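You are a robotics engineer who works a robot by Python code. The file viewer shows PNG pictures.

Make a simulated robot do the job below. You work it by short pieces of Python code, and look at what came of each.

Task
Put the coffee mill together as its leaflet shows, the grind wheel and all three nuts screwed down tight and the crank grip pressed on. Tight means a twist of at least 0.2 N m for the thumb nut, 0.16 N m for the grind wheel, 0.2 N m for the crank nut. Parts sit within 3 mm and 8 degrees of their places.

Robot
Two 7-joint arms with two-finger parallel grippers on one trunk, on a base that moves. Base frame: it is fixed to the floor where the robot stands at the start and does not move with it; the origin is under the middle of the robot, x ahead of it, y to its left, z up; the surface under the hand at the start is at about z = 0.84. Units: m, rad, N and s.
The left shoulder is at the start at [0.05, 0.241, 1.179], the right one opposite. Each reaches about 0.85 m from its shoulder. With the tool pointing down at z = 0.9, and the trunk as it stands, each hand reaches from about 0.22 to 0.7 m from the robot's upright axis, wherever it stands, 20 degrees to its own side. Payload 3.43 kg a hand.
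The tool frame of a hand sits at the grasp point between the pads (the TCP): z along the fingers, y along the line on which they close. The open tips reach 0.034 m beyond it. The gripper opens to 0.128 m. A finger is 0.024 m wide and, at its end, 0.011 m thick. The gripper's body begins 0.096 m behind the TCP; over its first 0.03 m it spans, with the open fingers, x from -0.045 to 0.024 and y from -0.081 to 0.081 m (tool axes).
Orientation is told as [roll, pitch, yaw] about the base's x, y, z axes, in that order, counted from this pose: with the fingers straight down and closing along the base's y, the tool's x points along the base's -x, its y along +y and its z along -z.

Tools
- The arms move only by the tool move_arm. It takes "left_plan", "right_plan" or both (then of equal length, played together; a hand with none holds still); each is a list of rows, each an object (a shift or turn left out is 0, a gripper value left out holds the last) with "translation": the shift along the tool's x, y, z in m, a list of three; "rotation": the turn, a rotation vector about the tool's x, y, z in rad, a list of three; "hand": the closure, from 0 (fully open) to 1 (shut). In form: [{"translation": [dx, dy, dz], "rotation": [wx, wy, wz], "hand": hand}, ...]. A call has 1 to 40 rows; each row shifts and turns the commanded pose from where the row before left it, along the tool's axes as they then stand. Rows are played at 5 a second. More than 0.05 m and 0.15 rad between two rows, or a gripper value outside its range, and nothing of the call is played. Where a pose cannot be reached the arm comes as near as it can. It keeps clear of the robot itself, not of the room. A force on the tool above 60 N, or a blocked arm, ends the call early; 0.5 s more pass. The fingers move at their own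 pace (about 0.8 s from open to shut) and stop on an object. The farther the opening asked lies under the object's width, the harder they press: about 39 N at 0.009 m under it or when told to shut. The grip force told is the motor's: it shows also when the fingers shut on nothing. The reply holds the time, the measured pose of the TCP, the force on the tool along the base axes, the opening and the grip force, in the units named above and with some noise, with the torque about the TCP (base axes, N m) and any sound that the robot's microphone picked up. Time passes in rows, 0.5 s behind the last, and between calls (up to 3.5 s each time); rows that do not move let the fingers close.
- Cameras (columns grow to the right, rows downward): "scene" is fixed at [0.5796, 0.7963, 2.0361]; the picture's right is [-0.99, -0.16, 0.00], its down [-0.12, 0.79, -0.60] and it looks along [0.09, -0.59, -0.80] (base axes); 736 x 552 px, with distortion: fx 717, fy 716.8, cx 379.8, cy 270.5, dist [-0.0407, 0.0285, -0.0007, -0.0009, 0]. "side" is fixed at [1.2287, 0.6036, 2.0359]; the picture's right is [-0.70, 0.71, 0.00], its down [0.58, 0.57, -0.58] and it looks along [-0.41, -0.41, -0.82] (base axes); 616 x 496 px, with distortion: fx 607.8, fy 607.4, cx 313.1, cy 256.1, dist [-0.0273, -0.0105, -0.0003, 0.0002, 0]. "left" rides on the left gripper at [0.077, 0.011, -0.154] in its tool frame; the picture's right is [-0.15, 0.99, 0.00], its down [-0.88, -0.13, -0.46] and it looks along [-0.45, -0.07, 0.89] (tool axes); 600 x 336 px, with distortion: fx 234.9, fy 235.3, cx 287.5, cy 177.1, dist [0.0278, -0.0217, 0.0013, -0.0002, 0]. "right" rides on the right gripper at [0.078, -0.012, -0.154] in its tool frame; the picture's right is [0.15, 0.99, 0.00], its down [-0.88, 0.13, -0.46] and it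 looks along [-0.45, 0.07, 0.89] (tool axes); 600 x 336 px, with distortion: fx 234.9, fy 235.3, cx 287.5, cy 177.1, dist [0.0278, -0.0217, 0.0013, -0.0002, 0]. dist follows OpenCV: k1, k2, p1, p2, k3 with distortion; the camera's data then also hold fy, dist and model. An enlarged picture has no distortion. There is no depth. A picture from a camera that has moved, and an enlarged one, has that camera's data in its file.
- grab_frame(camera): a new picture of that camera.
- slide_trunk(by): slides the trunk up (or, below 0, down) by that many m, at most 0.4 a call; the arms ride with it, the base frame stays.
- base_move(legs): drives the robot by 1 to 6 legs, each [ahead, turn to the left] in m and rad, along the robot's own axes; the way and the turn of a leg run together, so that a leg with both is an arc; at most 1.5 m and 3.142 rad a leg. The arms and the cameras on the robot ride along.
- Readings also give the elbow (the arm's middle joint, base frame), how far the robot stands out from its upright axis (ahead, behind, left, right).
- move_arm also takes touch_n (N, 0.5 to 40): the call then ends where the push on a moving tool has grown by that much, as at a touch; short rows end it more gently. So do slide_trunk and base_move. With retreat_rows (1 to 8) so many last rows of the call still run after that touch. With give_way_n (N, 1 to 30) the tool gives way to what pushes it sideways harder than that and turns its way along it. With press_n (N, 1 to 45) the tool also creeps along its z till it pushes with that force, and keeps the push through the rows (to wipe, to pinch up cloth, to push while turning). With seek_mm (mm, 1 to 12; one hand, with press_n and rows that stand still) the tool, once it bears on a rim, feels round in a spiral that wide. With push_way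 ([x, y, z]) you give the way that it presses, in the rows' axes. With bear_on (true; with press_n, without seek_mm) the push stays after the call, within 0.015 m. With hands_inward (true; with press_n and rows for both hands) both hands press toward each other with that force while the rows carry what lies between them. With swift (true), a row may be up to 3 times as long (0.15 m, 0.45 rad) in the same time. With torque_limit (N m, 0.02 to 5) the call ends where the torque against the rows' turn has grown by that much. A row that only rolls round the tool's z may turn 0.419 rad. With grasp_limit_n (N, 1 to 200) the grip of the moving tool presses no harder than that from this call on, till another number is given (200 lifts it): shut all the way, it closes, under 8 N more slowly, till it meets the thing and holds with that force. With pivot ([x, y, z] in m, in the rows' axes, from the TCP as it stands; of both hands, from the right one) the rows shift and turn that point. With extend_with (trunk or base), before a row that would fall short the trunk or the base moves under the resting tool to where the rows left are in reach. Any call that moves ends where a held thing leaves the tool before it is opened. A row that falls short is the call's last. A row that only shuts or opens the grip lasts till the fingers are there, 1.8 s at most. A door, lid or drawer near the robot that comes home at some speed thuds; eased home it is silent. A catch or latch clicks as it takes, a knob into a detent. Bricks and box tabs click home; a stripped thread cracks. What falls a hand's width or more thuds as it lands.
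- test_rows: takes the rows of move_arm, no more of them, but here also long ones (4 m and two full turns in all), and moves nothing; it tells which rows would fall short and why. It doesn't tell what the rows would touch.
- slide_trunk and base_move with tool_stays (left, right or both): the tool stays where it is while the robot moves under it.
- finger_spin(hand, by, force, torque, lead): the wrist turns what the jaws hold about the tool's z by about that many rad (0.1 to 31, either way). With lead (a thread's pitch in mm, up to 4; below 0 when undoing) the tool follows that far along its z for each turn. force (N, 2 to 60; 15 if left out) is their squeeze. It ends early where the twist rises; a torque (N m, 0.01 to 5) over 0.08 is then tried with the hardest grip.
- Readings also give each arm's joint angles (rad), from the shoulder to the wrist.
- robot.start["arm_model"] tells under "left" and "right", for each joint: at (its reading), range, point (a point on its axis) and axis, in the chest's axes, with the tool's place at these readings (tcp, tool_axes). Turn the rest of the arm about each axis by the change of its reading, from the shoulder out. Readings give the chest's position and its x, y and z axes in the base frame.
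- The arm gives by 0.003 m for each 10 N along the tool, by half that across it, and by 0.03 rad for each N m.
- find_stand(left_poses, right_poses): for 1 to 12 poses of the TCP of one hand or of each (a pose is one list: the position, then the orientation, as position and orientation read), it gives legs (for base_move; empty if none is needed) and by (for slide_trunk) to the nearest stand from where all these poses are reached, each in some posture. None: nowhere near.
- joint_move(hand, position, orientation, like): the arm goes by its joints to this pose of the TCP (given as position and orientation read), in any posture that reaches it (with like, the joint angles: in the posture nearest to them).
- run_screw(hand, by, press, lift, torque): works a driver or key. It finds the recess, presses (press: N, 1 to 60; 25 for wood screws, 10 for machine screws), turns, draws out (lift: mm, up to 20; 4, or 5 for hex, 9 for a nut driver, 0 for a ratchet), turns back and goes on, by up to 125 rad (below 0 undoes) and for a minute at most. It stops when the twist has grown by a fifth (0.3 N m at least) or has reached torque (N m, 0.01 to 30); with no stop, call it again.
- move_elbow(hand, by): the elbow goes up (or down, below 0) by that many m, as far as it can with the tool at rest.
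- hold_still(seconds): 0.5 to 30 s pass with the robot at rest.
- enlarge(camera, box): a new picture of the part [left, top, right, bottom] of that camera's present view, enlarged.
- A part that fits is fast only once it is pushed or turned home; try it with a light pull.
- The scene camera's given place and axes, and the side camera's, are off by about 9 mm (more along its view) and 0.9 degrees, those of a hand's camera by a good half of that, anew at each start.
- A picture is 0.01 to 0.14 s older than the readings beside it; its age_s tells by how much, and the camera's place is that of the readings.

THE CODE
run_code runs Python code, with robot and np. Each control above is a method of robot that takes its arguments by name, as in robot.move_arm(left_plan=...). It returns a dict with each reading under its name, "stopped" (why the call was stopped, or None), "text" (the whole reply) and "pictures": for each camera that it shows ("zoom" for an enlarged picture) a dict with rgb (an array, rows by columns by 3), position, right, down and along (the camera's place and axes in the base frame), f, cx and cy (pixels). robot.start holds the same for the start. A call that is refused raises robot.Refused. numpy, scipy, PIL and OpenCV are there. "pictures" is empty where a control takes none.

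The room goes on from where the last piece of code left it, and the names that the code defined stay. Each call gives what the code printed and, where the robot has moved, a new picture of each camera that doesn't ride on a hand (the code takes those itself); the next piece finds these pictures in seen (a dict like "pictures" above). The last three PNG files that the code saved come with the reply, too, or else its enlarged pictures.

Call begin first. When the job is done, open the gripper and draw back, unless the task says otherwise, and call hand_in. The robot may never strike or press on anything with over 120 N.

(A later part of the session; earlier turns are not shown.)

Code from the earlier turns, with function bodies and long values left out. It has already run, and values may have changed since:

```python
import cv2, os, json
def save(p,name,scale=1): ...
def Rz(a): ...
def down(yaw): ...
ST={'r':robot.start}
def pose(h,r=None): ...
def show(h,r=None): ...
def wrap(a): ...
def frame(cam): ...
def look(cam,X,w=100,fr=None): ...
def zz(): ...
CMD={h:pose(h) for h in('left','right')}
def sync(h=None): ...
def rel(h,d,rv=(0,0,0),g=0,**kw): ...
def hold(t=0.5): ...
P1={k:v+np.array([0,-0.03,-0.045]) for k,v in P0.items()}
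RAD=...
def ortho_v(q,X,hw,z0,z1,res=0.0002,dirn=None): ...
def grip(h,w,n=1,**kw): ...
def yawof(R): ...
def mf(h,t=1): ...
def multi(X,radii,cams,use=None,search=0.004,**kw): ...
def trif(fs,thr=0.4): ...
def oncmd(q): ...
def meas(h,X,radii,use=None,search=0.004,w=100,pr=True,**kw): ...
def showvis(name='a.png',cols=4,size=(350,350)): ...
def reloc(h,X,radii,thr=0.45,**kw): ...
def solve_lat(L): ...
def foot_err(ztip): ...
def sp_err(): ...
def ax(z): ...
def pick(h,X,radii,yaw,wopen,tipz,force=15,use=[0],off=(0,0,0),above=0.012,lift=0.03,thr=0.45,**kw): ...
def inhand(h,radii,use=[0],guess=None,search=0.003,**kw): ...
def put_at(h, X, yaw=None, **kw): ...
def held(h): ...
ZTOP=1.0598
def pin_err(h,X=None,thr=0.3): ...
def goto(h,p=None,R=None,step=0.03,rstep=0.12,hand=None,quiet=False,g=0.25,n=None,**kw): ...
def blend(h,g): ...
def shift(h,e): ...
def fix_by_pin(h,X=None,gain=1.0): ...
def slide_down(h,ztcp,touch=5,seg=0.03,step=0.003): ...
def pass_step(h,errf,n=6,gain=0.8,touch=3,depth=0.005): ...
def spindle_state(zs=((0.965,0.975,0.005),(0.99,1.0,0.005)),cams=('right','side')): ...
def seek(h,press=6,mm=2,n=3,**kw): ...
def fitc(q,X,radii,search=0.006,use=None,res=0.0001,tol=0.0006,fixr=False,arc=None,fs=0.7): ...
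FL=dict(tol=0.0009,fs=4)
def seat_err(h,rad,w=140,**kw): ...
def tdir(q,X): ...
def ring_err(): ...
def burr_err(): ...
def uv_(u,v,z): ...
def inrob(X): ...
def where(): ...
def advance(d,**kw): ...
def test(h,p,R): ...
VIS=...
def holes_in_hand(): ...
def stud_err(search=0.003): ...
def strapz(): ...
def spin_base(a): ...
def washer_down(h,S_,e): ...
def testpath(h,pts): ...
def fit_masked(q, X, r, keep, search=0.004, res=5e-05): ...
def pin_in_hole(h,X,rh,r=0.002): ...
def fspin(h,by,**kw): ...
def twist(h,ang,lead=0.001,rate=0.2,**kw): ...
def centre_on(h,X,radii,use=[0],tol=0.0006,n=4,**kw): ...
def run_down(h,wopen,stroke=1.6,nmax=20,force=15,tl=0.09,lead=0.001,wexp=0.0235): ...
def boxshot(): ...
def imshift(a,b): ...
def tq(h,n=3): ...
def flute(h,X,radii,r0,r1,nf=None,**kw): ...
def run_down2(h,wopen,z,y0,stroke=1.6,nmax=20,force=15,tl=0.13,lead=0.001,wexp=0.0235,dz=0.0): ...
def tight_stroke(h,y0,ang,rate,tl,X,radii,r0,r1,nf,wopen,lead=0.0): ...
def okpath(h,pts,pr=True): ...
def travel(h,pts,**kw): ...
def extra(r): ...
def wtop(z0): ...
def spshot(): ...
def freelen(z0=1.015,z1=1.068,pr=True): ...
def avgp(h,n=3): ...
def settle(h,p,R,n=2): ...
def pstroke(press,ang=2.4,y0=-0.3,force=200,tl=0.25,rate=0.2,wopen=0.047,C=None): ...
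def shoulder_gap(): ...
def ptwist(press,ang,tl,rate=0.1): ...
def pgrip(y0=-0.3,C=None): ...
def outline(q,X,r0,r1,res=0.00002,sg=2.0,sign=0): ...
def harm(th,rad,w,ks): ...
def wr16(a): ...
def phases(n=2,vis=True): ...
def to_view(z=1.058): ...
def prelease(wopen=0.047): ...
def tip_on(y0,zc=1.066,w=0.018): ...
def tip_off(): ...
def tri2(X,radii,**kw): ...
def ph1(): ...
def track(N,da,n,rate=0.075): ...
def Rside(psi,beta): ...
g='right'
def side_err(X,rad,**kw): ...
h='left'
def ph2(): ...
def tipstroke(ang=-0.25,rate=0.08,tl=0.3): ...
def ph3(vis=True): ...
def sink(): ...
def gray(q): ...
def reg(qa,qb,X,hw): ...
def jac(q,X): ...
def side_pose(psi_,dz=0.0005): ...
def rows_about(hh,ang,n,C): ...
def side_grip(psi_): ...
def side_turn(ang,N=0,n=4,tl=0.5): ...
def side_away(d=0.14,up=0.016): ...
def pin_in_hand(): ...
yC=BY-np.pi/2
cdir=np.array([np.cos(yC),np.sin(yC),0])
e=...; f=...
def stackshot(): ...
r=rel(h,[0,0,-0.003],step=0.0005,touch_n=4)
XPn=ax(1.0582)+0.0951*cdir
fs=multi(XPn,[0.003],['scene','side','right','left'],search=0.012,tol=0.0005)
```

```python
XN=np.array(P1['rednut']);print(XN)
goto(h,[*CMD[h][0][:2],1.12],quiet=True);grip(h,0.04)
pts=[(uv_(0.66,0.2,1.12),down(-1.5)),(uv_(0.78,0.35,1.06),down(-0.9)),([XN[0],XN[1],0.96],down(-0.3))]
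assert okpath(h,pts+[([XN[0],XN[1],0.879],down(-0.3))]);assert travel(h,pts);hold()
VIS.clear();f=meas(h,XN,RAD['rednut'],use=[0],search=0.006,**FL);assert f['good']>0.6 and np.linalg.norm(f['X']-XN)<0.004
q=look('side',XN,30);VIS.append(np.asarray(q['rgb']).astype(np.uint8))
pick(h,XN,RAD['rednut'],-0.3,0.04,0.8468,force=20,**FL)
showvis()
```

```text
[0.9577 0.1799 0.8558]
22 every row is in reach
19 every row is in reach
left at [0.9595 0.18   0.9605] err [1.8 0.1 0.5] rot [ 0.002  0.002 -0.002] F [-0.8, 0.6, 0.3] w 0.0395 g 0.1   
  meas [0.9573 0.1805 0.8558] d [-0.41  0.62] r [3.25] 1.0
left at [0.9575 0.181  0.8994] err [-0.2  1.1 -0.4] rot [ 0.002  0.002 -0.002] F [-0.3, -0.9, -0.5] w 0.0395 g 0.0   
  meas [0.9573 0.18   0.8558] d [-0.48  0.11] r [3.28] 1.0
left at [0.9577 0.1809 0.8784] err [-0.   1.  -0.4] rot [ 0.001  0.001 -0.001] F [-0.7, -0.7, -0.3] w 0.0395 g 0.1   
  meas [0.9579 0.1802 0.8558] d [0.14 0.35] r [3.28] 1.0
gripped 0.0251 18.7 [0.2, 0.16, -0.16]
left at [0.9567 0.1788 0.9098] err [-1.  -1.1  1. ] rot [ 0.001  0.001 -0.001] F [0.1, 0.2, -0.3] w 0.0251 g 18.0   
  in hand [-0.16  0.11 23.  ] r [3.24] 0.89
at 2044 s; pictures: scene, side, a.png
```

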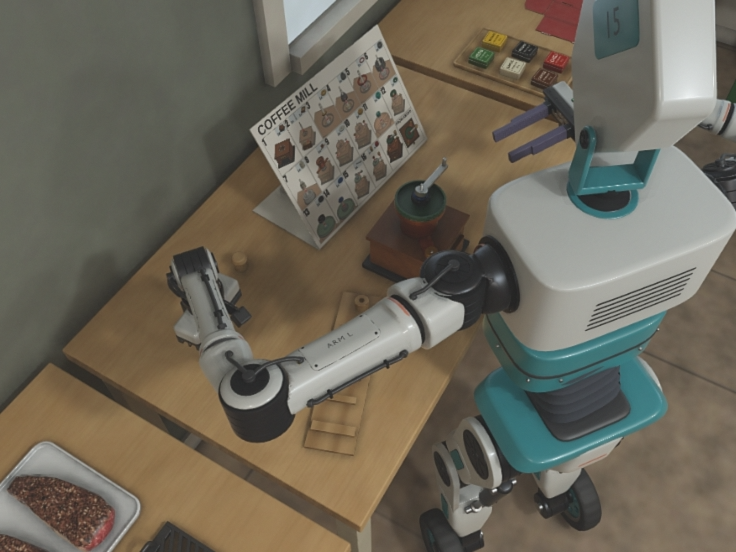

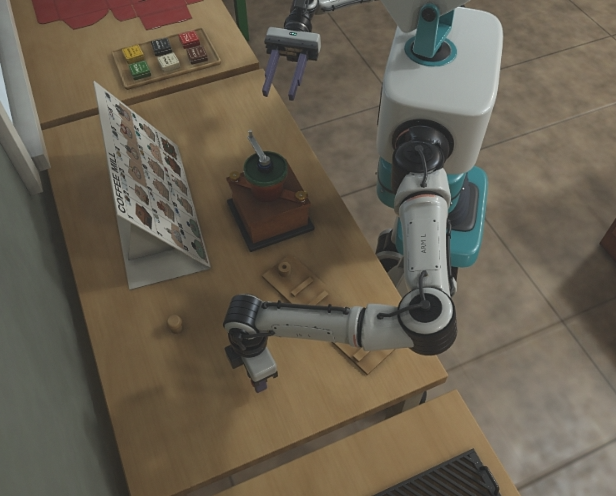

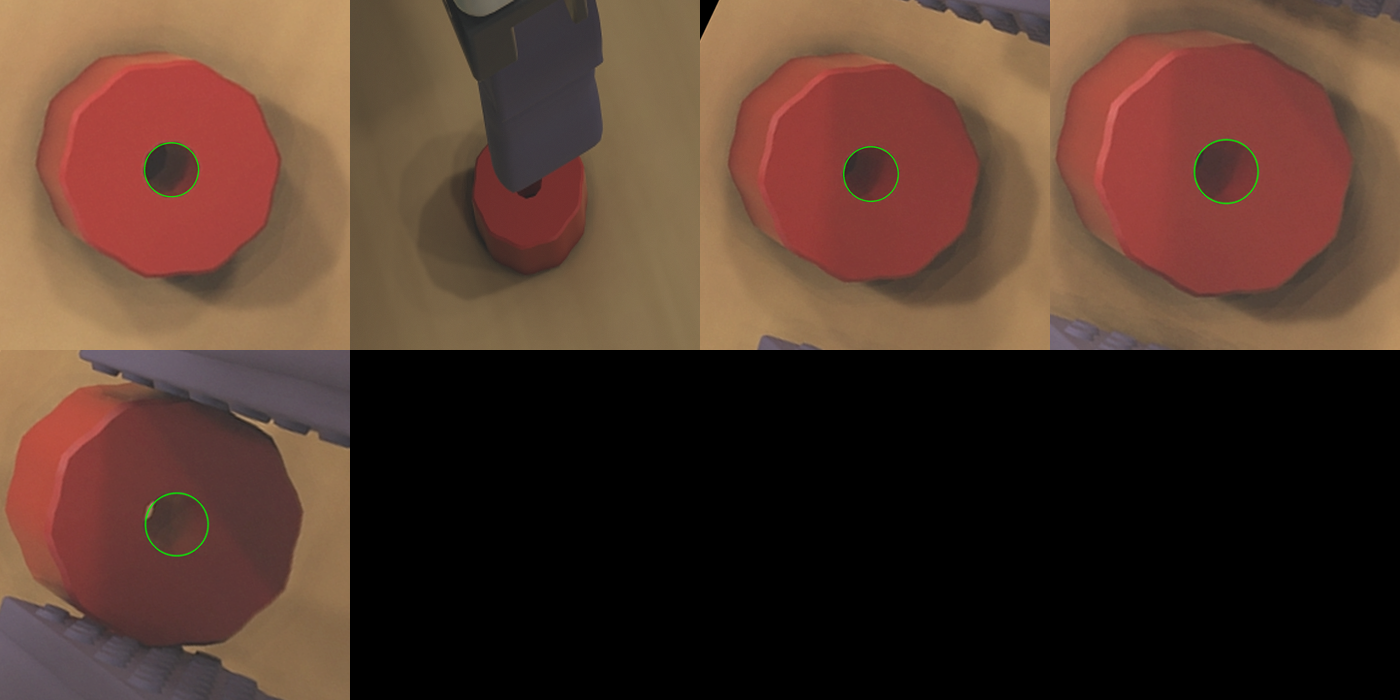

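```python
VIS.clear()
def crank_pin(X0,search=0.012,cams=['scene','side']):
    fs=multi(X0,[0.003],cams,search=search,tol=0.0006);VIS.extend([k['vis'] for k in fs]);X=trif(fs,0.15)
    d=X-ax(X[2]);print('  crank angle',round(np.arctan2(d[1],d[0]),3),'r',round(np.hypot(*d[:2]),4),'z',round(X[2],4));return X
Xp=crank_pin(ax(1.047)+0.098*cdir)
Xt=tri2(ax(ZTOP),[0.002],search=0.005,tol=0.0003,fixr=True)
beta=0.14;psi=yC+np.pi
def side_pose(psi_,dz=0.0):
    R=Rside(psi_,beta);return ax(1.0326+dz)-R[:,2]*0.023,R
PS,RS=side_pose(psi);sync(g)
pre=PS+0.125*cdir+[0,0,0.02];print(PS,pre)
ptsR=[([0.50,-0.31,1.07],Rside(0.9,beta)),(pre,RS),(PS+[0,0,0.012],RS),(PS,RS)]
okpath(g,ptsR);showvis()
```

```text
scene [ 0.5926 -0.2285  1.047 ] [2.76] 0.5
  side [ 0.5921 -0.2286  1.047 ] [2.8] 0.64
  tri [ 0.5926 -0.2279  1.0477] [0.08 0.08]
  crank angle -1.959 r 0.0976 z 1.0477
  scene [ 0.6288 -0.1397  1.0598] [2.06] 0.83
  side [ 0.6287 -0.1392  1.0598] [1.99] 0.6
  tri [ 0.6288 -0.1392  1.0601] [0.15 0.15]
[ 0.6211 -0.1587  1.0358] [ 0.5747 -0.2748  1.0558]
13 every row is in reach
at 2044 s; pictures: scene, side, a.png
```

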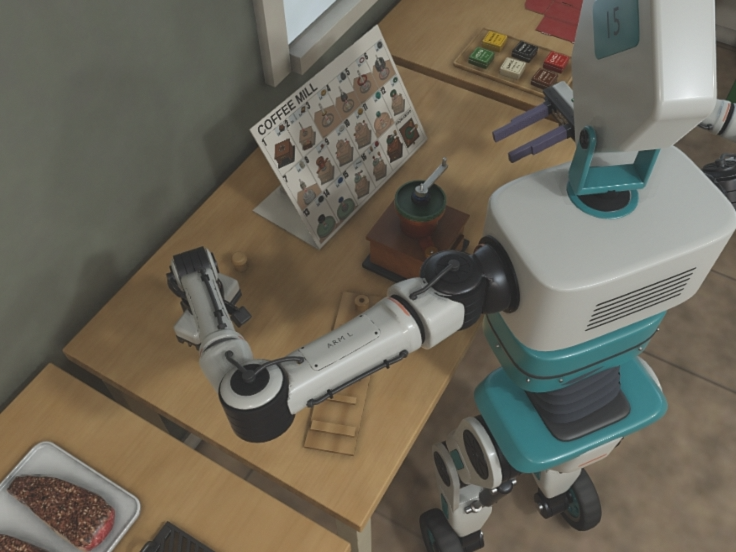

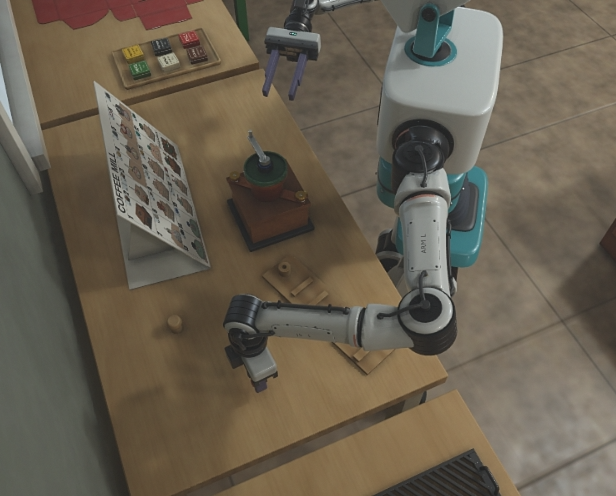

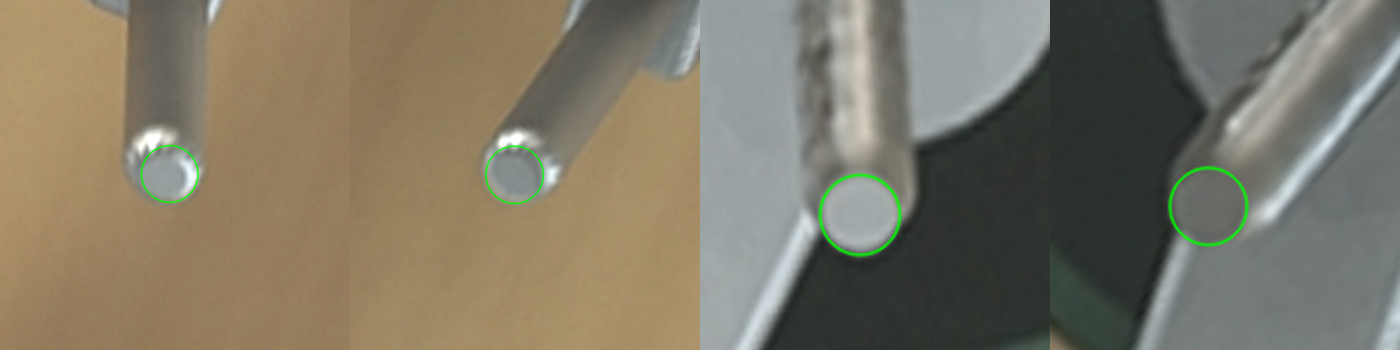

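```python
assert travel(g,ptsR[:2]);hold()
VIS.clear();VIS.append(np.asarray(look('right',ax(1.04)+0.04*cdir,200)['rgb']).astype(np.uint8))
r=goto(g,PS+[0,0,0.012],step=0.006,touch_n=2.5,g=0.3);hold();assert not r['stopped']
def side_err2():
    X=np.array([0.6291,-0.1387,1.0295])
    q=oncmd(look(g,X,100));f=fitc(q,X,[0.0187],search=0.005,tol=0.0008,fs=3);VIS.append(f['vis'])
    o=q['position'];d=f['X']-o;d/=np.linalg.norm(d);e=(o+d*((X-o)@d))-X
    ft=fitc(q,Xt,[0.002],search=0.006,tol=0.0003,fixr=True);VIS.append(ft['vis']);d=ft['X']-o;d/=np.linalg.norm(d);et=(o+d*((Xt-o)@d))-Xt
    print('  wheel seen-true',np.round(e*1000,2),round(f['good'],2),'tip',np.round(et*1000,2),round(ft['good'],2));return e,et
e,et=side_err2()
VIS.append(np.asarray(look('scene',ax(1.04)+0.03*cdir,90)['rgb']).astype(np.uint8));VIS.append(np.asarray(look('side',ax(1.04)+0.03*cdir,80)['rgb']).astype(np.uint8))
showvis(cols=3,size=(560,420))
```

```text
7 every row is in reach
right at [ 0.5745 -0.2742  1.0535] err [-0.2  0.6 -2.3] rot [-0.    -0.002  0.001] F [-0.2, 0.5, -0.1] w 0.0524 g 0.0   
right at [ 0.6208 -0.1597  1.0477] err [-0.3 -1.  -0.1] rot [-0.    -0.001  0.001] F [0.4, -0.7, -0.2] w 0.0524 g 0.1   
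  wheel seen-true [ 0.31 -0.81 -0.8 ] 0.39 tip [-0.25 -0.62 -1.21] 0.9
at 2055 s; pictures: scene, side, a.png
```

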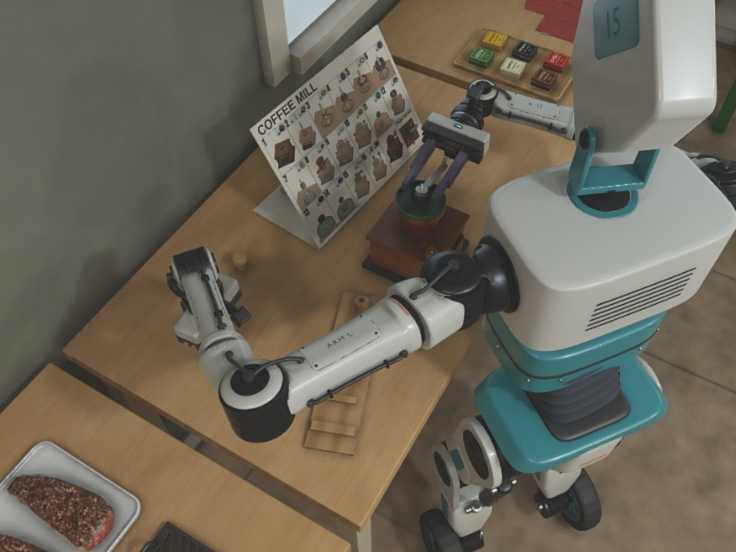

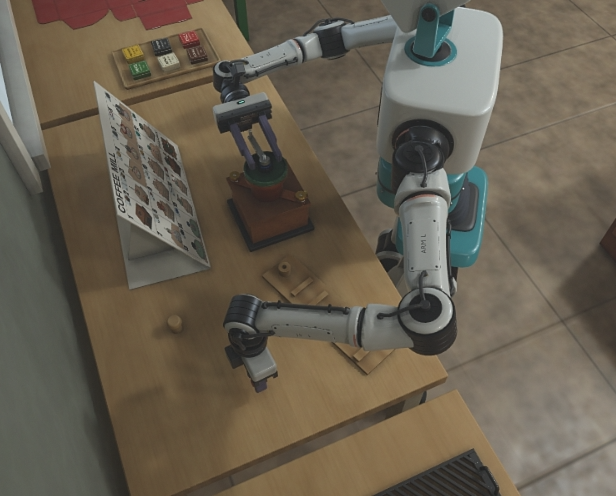

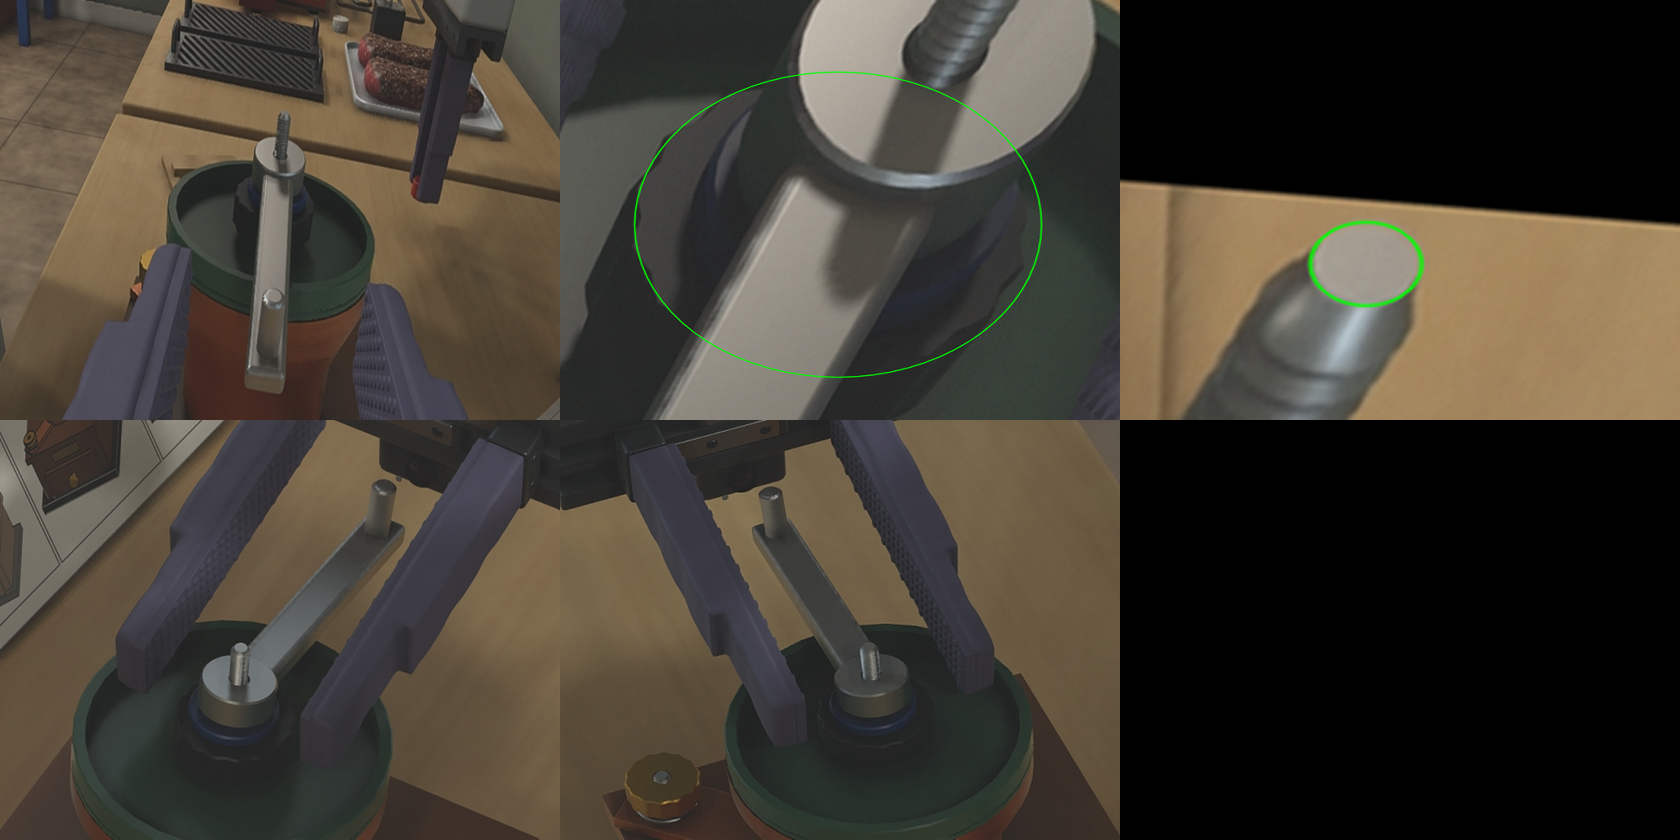

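```python
VIS.clear()
shift(g,-et*0.7)
r=goto(g,PS,step=0.0015,touch_n=2.5,g=0);hold();assert not r['stopped']
e,et=side_err2()
lat=et@CMD[g][1][:,1];print('lat',lat)
if abs(lat)>0.0006: rel(g,CMD[g][1][:,1]*lat*0.8,quiet=True)
grip(g,0,grasp_limit_n=12);hold();mf(g);grip(g,0,grasp_limit_n=200);hold();mf(g);show(g)
Xt=tri2(ax(ZTOP),[0.002],search=0.005,tol=0.0003,fixr=True)
yN=-1.95;d=Rz(yN)@[0.012,0,0]
pts=[([XN[0]-0.01,XN[1]-0.02,0.98],down(-0.3)),(uv_(0.80,0.35,1.07),down(-0.9)),(uv_(0.70,0.24,1.125),down(-1.6)),(np.array([Xt[0],Xt[1],1.13])+d,down(yN))]
okpath(h,pts+[([Xt[0],Xt[1],1.083],down(yN))])
showvis()
```

```text
right at [ 0.6207 -0.1594  1.0334] err [-0.4 -0.7 -2.4] rot [-0.    -0.001  0.002] F [0.2, 0.4, 0.0] w 0.0524 g 0.0   
  wheel seen-true [-0.14  0.05 -0.03] 0.38 tip [-0.41 -0.72 -1.71] 0.51
lat -0.00011709374891961817
right mean F [-0.11, 0.07, -0.01] T [0.02, 0.0, 0.01] []
right mean F [-0.34, 0.03, -0.1] T [0.04, -0.01, 0.01] []
right p [ 0.6207 -0.1594  1.0335] o [ 0.006  1.432 -1.947] F [0.5, 0.0, 0.6] T [0.04, -0.01, 0.01] w 0.0344 g 38.8 stop None
  scene [ 0.6284 -0.1403  1.0598] [2.06] 0.89
  side [ 0.6283 -0.1399  1.0598] [1.99] 0.6
  tri [ 0.6284 -0.1398  1.0601] [0.12 0.12]
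23 every row is in reach
at 2064 s; pictures: scene, side, a.png
```

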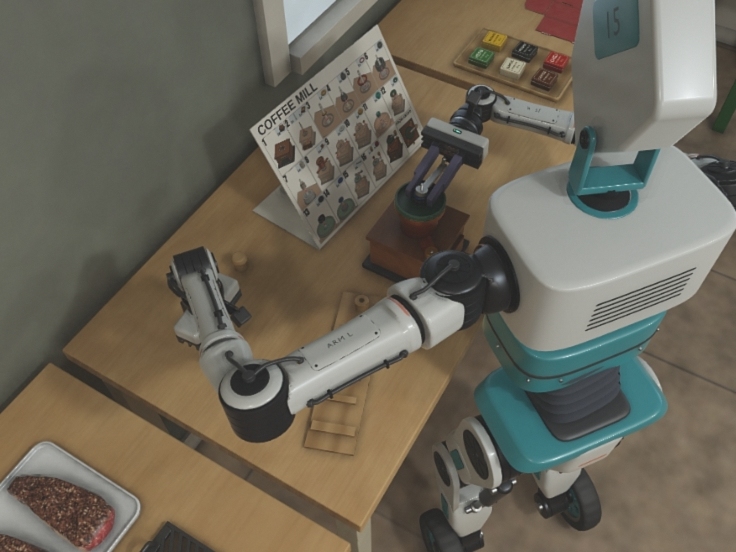

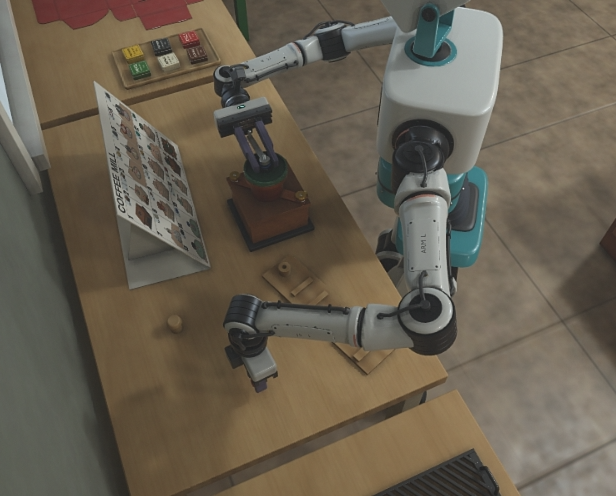

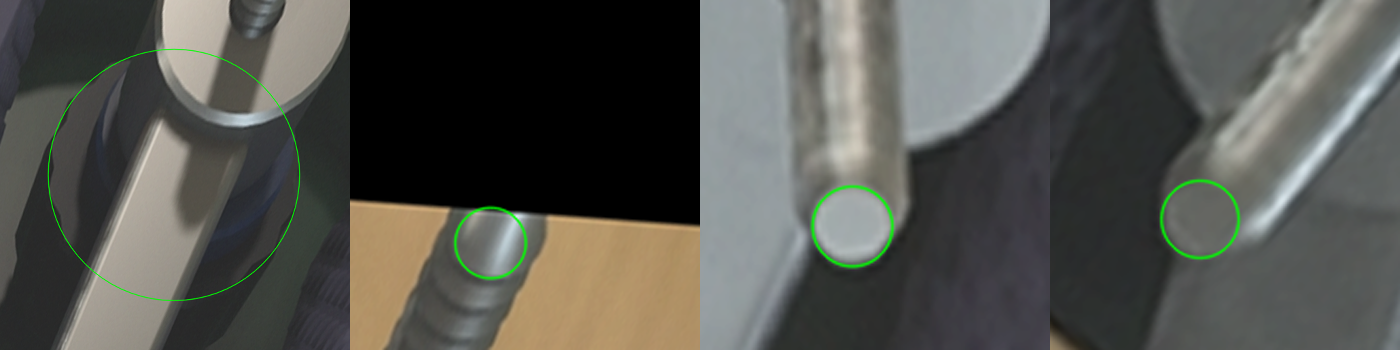

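```python
grip(g,0.048);hold()
assert travel(h,pts);hold();show(g)
VIS.clear()
Xt=np.array([Xt[0],Xt[1],ZTOP])
fs=multi(Xt,[0.002],['scene'],search=0.004,tol=0.0003,fixr=True)
inhand(h,RAD['rednut'],**FL)
f=meas(h,Xt,[0.002],search=0.004,tol=0.0003,fixr=True)
showvis();save(frame(h),'l.png',2)
```

```text
21 every row is in reach
left at [ 0.6228 -0.152   1.1287] err [-1.2 -1.1 -1.3] rot [-0.003 -0.005  0.003] F [0.8, -0.5, -0.6] w 0.0251 g 18.5   
right p [ 0.6204 -0.1595  1.0336] o [ 0.005  1.431 -1.945] F [0.3, 0.3, -1.0] T [0.03, -0.01, -0.06] w 0.0485 g 0.0 stop None
  scene [ 0.6286 -0.1405  1.0598] [2.04] 0.89
  in hand [-0.12  0.14 23.  ] r [3.24] 1.0
  meas [ 0.6284 -0.1392  1.0598] d [-0.04  0.55] r [1.99] 0.93
at 2073 s; pictures: scene, side, a.png, l.png
```

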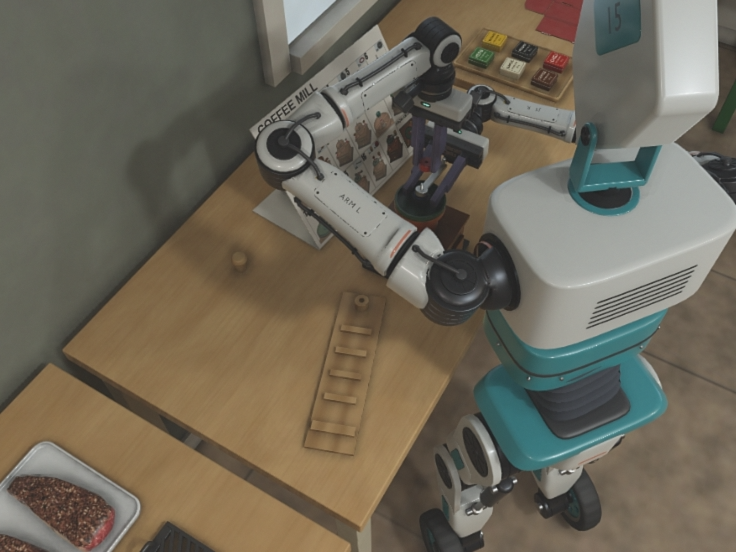

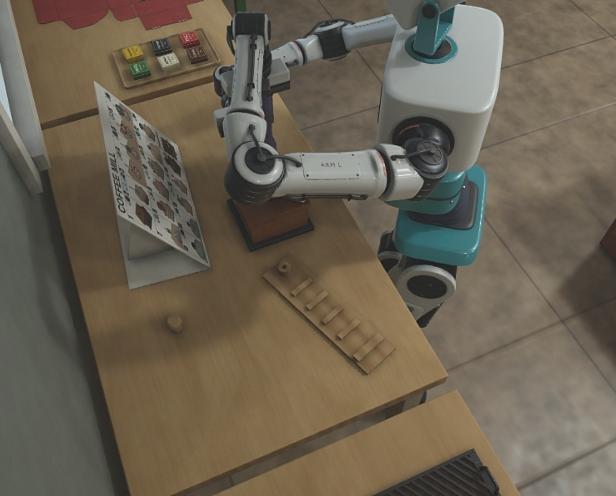

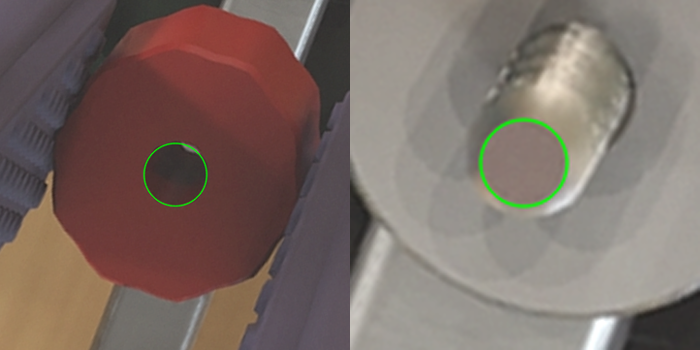

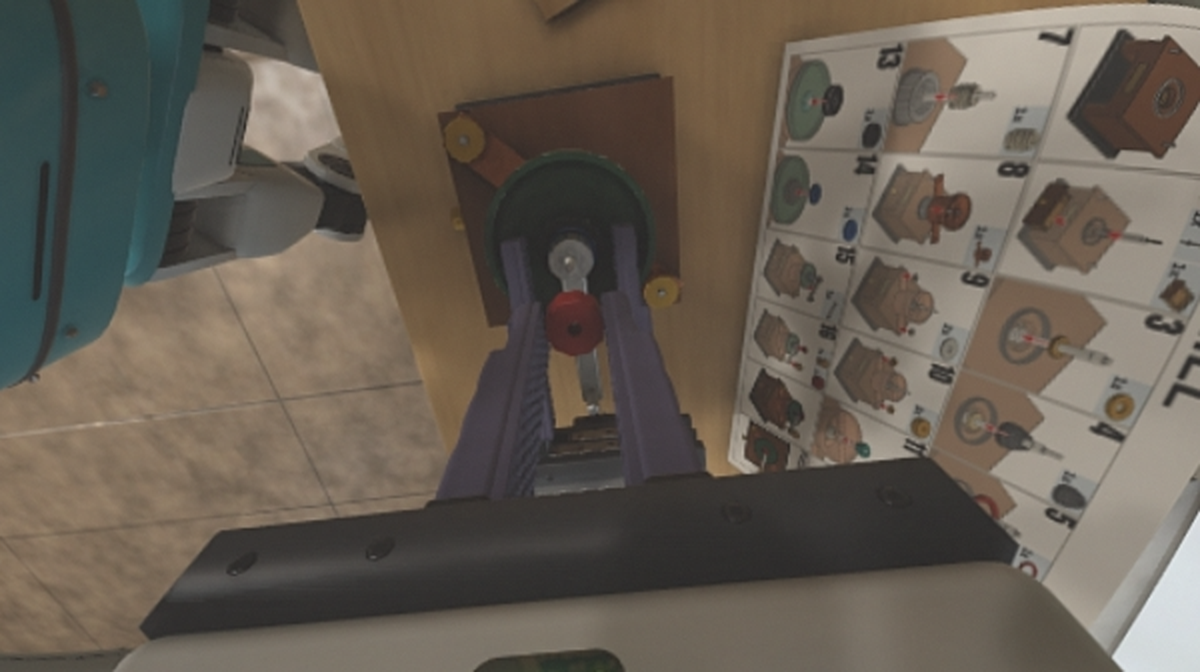

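```python
shift(h,Xt-f['X'])
put_at(h,[Xt[0],Xt[1],1.0785],g=0,step=0.005);hold()
VIS.clear()
q=look('scene',Xt+[0,0,0.005],45);VIS.append(ortho_v(q,Xt,0.022,1.04,1.10,0.0001))
r=put_at(h,[Xt[0],Xt[1],1.0595],g=0,step=0.001,touch_n=2.5);hold();print('nut top',held(h));mf(h)
q=look('scene',Xt+[0,0,0.005],45);VIS.append(ortho_v(q,Xt,0.022,1.04,1.10,0.0001))
VIS.append(np.asarray(look('right',Xt,120)['rgb']).astype(np.uint8));inhand(h,RAD['rednut'],**FL)
showvis(size=(440,480))
```

```text
left at [ 0.6284 -0.1399  1.1017] err [ 0.1 -0.3  0.2] rot [-0.004 -0.005  0.004] F [0.0, 0.5, -0.4] w 0.0251 g 18.1   
left at [ 0.6287 -0.1396  1.0829] err [0.4 0.  0.4] rot [-0.002 -0.004  0.004] F [-0.2, -0.5, 0.0] w 0.0254 g 18.6 STOP stopped in row 19 (left hand): the force on the tool changed by as much as  
nut top [ 0.6284 -0.1398  1.0599]
left mean F [-0.18, -0.17, 0.31] T [-0.01, 0.04, -0.02] []
  in hand [-0.15  0.14 23.  ] r [3.24] 0.87
at 2082 s; pictures: scene, side, a.png
```

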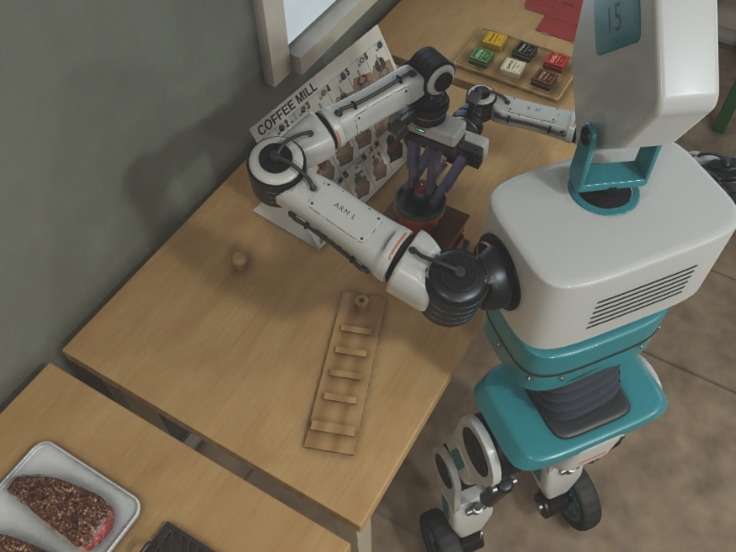

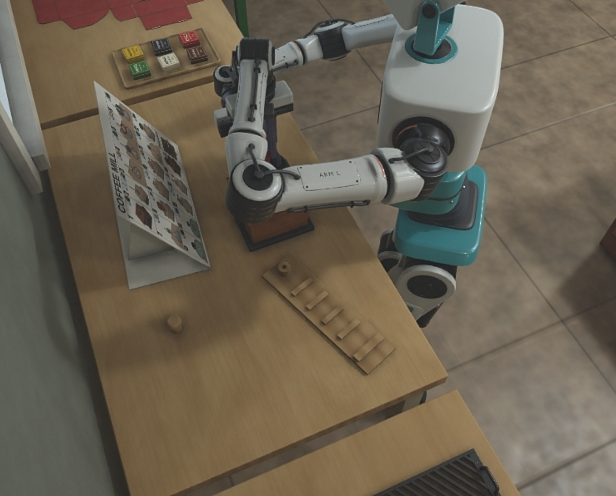

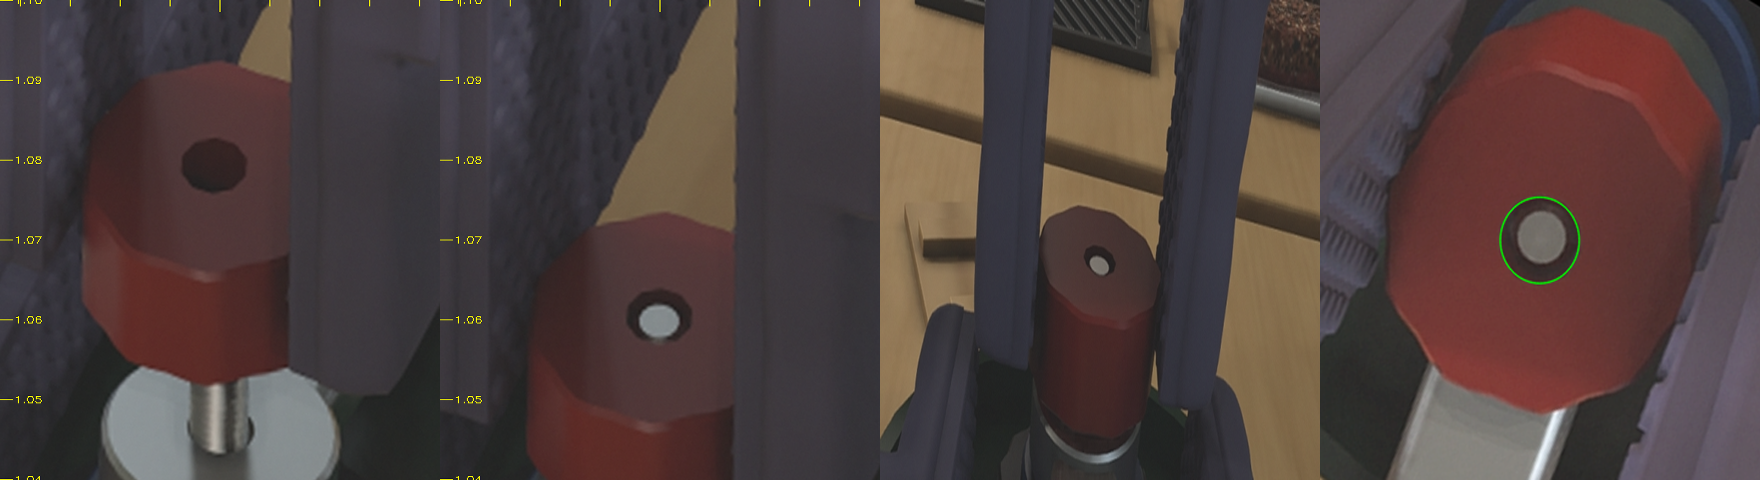

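```python
grip(g,0,grasp_limit_n=12);hold();grip(g,0,grasp_limit_n=200);hold();mf(g);print(ST['r']['right_width'])
VIS.clear()
def nutshot():
    q=look('scene',Xt,45);VIS.append(ortho_v(q,Xt,0.018,1.035,1.075,0.0001))
rel(h,[0,0,-0.0015],quiet=True);mf(h)
r,a=twist(h,0.9,0.001,torque_limit=0.13);print(a,r['stopped'],extra(r));show(h);show(g)
grip(h,0.034);hold();CMD[h]=(avgp(h,2),down(yawof(pose(h)[1])))
NC=np.array([Xt[0],Xt[1],1.0825])
goto(h,[*CMD[h][0][:2],1.0828],down(-1.1),g=0,quiet=True);hold();nutshot()
f=centre_on(h,Xt,[0.002],tol=0.0005,fixr=True)
for i in range(2):
    grip(h,0,grasp_limit_n=18);hold();w=ST['r'][h+'_width']
    rel(h,[0,0,-0.0009],quiet=True);F=np.array(hold()[h+'_mean force'])
    r,a=twist(h,1.8,0.001,torque_limit=0.13);print(i,w,F,round(a,2),r['stopped'],extra(r),r[h+'_torque'],r[h+'_contact_force'],r[h+'_position'],'R',r['right_contact_force'],r['right_torque'])
    if r['stopped']: break
    grip(h,0.034);goto(h,CMD[h][0]+[0,0,0.001],down(-1.1),rstep=0.14,g=0,quiet=True);hold()
nutshot();VIS.append(np.asarray(look('right',ax(1.04)+0.04*cdir,200)['rgb']).astype(np.uint8))
showvis(size=(420,420))
```

```text
right mean F [0.08, 0.16, -0.02] T [0.02, 0.04, -0.01] []
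0.0342
left mean F [-0.08, 0.23, 2.51] T [0.06, 0.02, -0.02] []
0.9 None []
left p [ 0.6285 -0.1394  1.0827] o [ 0.001  0.004 -2.849] F [-0.9, 1.4, 3.6] T [0.14, -0.03, 0.06] w 0.0254 g 17.9 stop None
right p [ 0.6205 -0.1594  1.0336] o [ 0.008  1.431 -1.945] F [0.0, -0.2, -0.7] T [-0.06, -0.05, -0.05] w 0.0342 g 37.1 stop None
  tcp-part [ 0.07 -0.05] [2.05] 1.0
0 0.0241 [0.26 0.22 2.68] 1.8 None [] [0.1, 0.18, 0.04] [-4.2, 0.4, -1.2] [0.6288, -0.1402, 1.082] R [2.4, -0.3, -0.2] [-0.04, 0.02, -0.04]
1 0.026 [ 0.11 -1.98  2.16] 1.8 None [] [0.12, 0.07, -0.03] [-1.6, 0.8, 0.7] [0.6271, -0.1398, 1.0816] R [0.5, -0.1, 0.5] [0.04, -0.03, -0.04]
at 2113 s; pictures: scene, side, a.png
```

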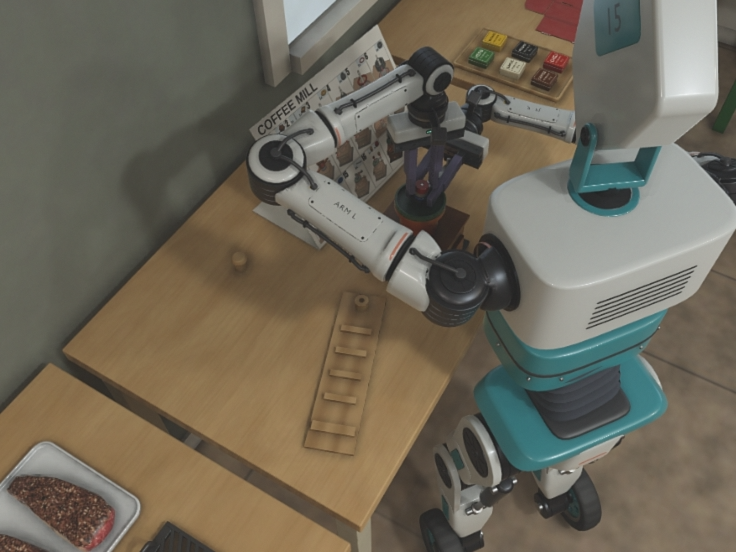

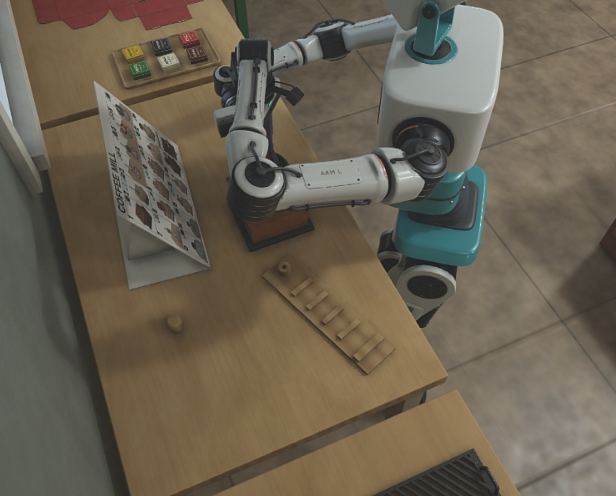

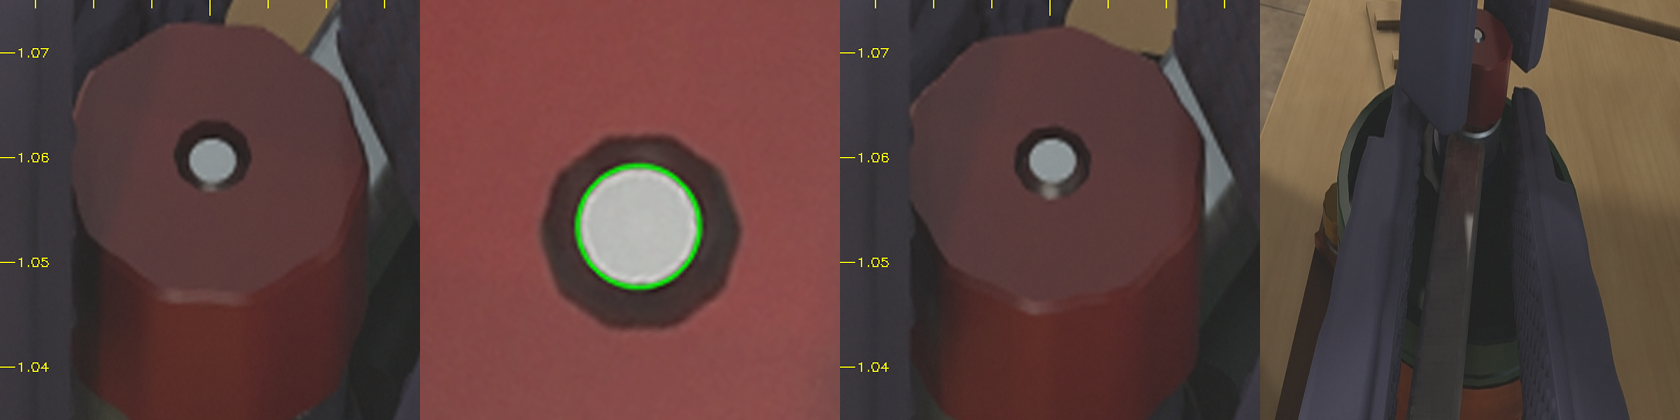

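```python
VIS.clear()
f=centre_on(h,Xt,[0.002],tol=0.0005,fixr=True,n=3);VIS.clear()
print(run_down2(h,0.034,1.0818,-1.1,stroke=1.8,nmax=10,force=18,tl=0.12,wexp=0.025))
show(g);nutshot();VIS.append(np.asarray(look('right',ax(1.04)+0.04*cdir,200)['rgb']).astype(np.uint8));VIS.append(np.asarray(look('scene',ax(1.04)+0.03*cdir,90)['rgb']).astype(np.uint8))
showvis(cols=3,size=(520,420))
```

```text
tcp-part [0.39 0.05] [2.04] 1.0
0 w 0.026 F [-0.73 -0.49 -0.28] turned 1.8 z 1.0835 T [0.16, 0.0, 0.0] F [-0.6, 0.1, 0.4]  
1 w 0.025 F [0.06 0.06 0.27] turned 1.8 z 1.0805 T [0.13, 0.0, 0.0] F [-1.1, 0.6, 0.2]  
2 w 0.0256 F [-0.17 -0.37  0.16] turned 1.8 z 1.0817 T [0.05, -0.03, 0.03] F [0.3, 0.4, 0.9]  
3 w 0.0259 F [-1.46 -0.44 -0.17] turned 1.8 z 1.0804 T [0.09, 0.15, 0.02] F [-2.4, 1.2, -1.1]  
4 w 0.026 F [-0.32 -0.22 -0.49] turned 1.8 z 1.0827 T [0.12, 0.14, 0.04] F [-3.4, 1.4, 0.8]  
5 w 0.0248 F [-0.76  0.2   0.  ] turned 1.8 z 1.0815 T [0.25, -0.02, 0.02] F [0.3, 1.6, 0.3]  
6 w 0.0256 F [-0.03 -0.04 -0.27] turned 1.8 z 1.0819 T [0.12, 0.07, 0.0] F [-0.3, 0.1, -0.1]  
7 w 0.0257 F [-0.38 -0.31  0.21] turned 1.36 z 1.0828 T [-0.04, 0.02, -0.05] F [0.3, 1.2, 0.6] stopped in row 8 (left hand): the torque grew by the amount asked; the 
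(13.965000000000002, True)
right p [ 0.6209 -0.1593  1.0336] o [-0.003  1.431 -1.957] F [0.1, -0.8, 1.1] T [0.0, 0.02, 0.06] w 0.0342 g 37.0 stop stopped in row 8 (left hand): the torque grew by the amount asked; the commanded pose is now the measured one
at 2172 s; pictures: scene, side, a.png
```

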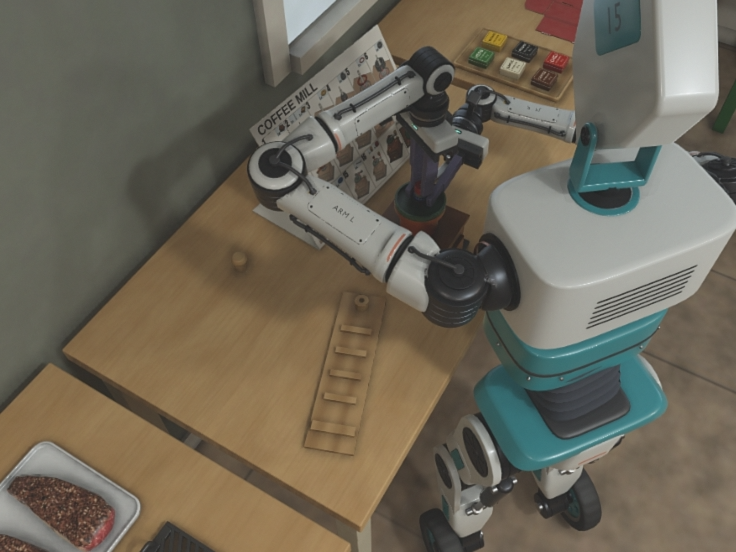

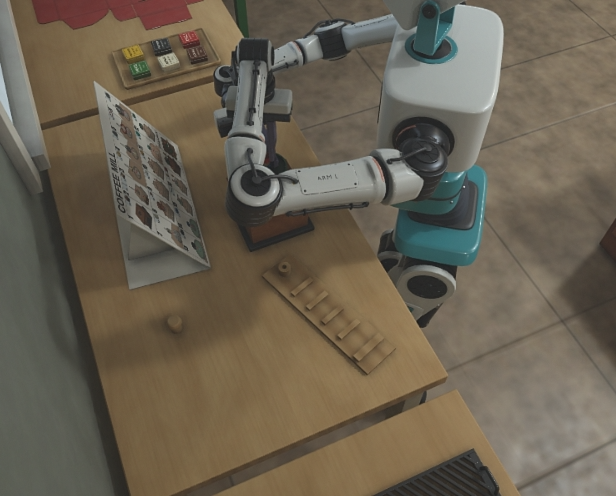

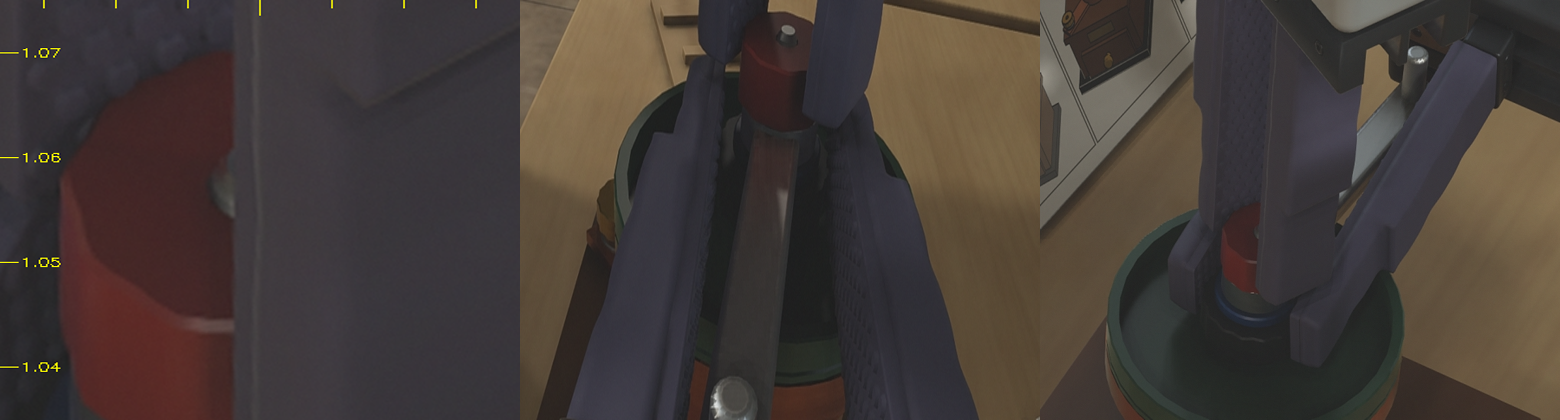

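```python
grip(h,0.04);hold();goto(h,[*CMD[h][0][:2],1.084],down(-1.95),g=0,quiet=True);hold()
VIS.clear();f=centre_on(h,Xt,[0.002],tol=0.0005,fixr=True,n=3);VIS.clear()
def wrk(a,k): return (a+np.pi/k)%(2*np.pi/k)-np.pi/k
def ph4(n=3,vis=True):
    out=[]
    for i in range(n):
        hold();keep=CMD[h];CMD[h]=(keep[0],down(yawof(pose(h)[1])));q=oncmd(look(h,Xt-[0,0,0.008],100));CMD[h]=keep
        fp=fitc(q,Xt,[0.002],search=0.004,tol=0.0003,fixr=True);d=(fp['X']-q['position']);a0=np.arctan2(d[1],d[0])
        th,rad,g_,im=outline(q,fp['X'],0.0016,0.0024,sg=2);w=(g_>0.4*np.median(g_)).astype(float);tp=harm(th,rad,w,[16])[0]
        # lower edge of the tip's chamfer, far side
        th,rad,g_,im1=outline(q,fp['X']-[0,0,0.0015],0.0026,0.0035,sg=2);w=((np.abs(wrap(th-a0))<1.5)&(g_>0.3*np.median(g_))).astype(float);t2=harm(th,rad,w,[16])[0]
        Xn=np.array([*fp['X'][:2],1.0568]);th,rad,g_,im2=outline(q,Xn,0.0115,0.0138,res=0.00005,sg=2);w=((np.abs(wrap(th-a0))<1.3)).astype(float);nt=harm(th,rad,w,[12])[0]
        Xw=np.array([*fp['X'][:2],1.029]);th,rad,g_,im3=outline(q,Xw,0.0168,0.0205,res=0.00005,sg=3);w=((np.abs(wrap(th-a0-np.pi))<0.9)).astype(float);wh=harm(th,rad,w,[16])[0]
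        out.append((tp[2],t2[2],nt[2],wh[2]));print('  tip %.3f (%d) cham %.3f (%d) nut %.3f (%d) wheel %.3f (%d)'%(tp[2],tp[1]*1e6,t2[2],t2[1]*1e6,nt[2],nt[1]*1e6,wh[2],wh[1]*1e6))
    if vis: VIS.extend([np.clip(cv2.resize(i_,(400,400))*s,0,255).astype(np.uint8)[...,None].repeat(3,2) for i_,s in ((im1,1.2),(im2,2),(im3,2.5))])
    return np.array(out)
ph4(4);showvis(cols=3,size=(500,500))
```

```text
tcp-part [-0.45 -1.41] [2.01] 0.72
  tcp-part [0.19 0.47] [2.01] 0.72
  tcp-part [0.21 0.43] [2.01] 0.74
  tip -0.162 (14) cham -0.153 (22) nut 0.114 (62) wheel -0.139 (402)
  tip -0.167 (16) cham -0.145 (31) nut 0.117 (50) wheel -0.143 (394)
  tip -0.146 (25) cham -0.148 (16) nut 0.106 (37) wheel -0.139 (389)
  tip -0.165 (17) cham -0.143 (15) nut 0.111 (49) wheel -0.139 (380)
at 2179 s; pictures: scene, side, a.png
```

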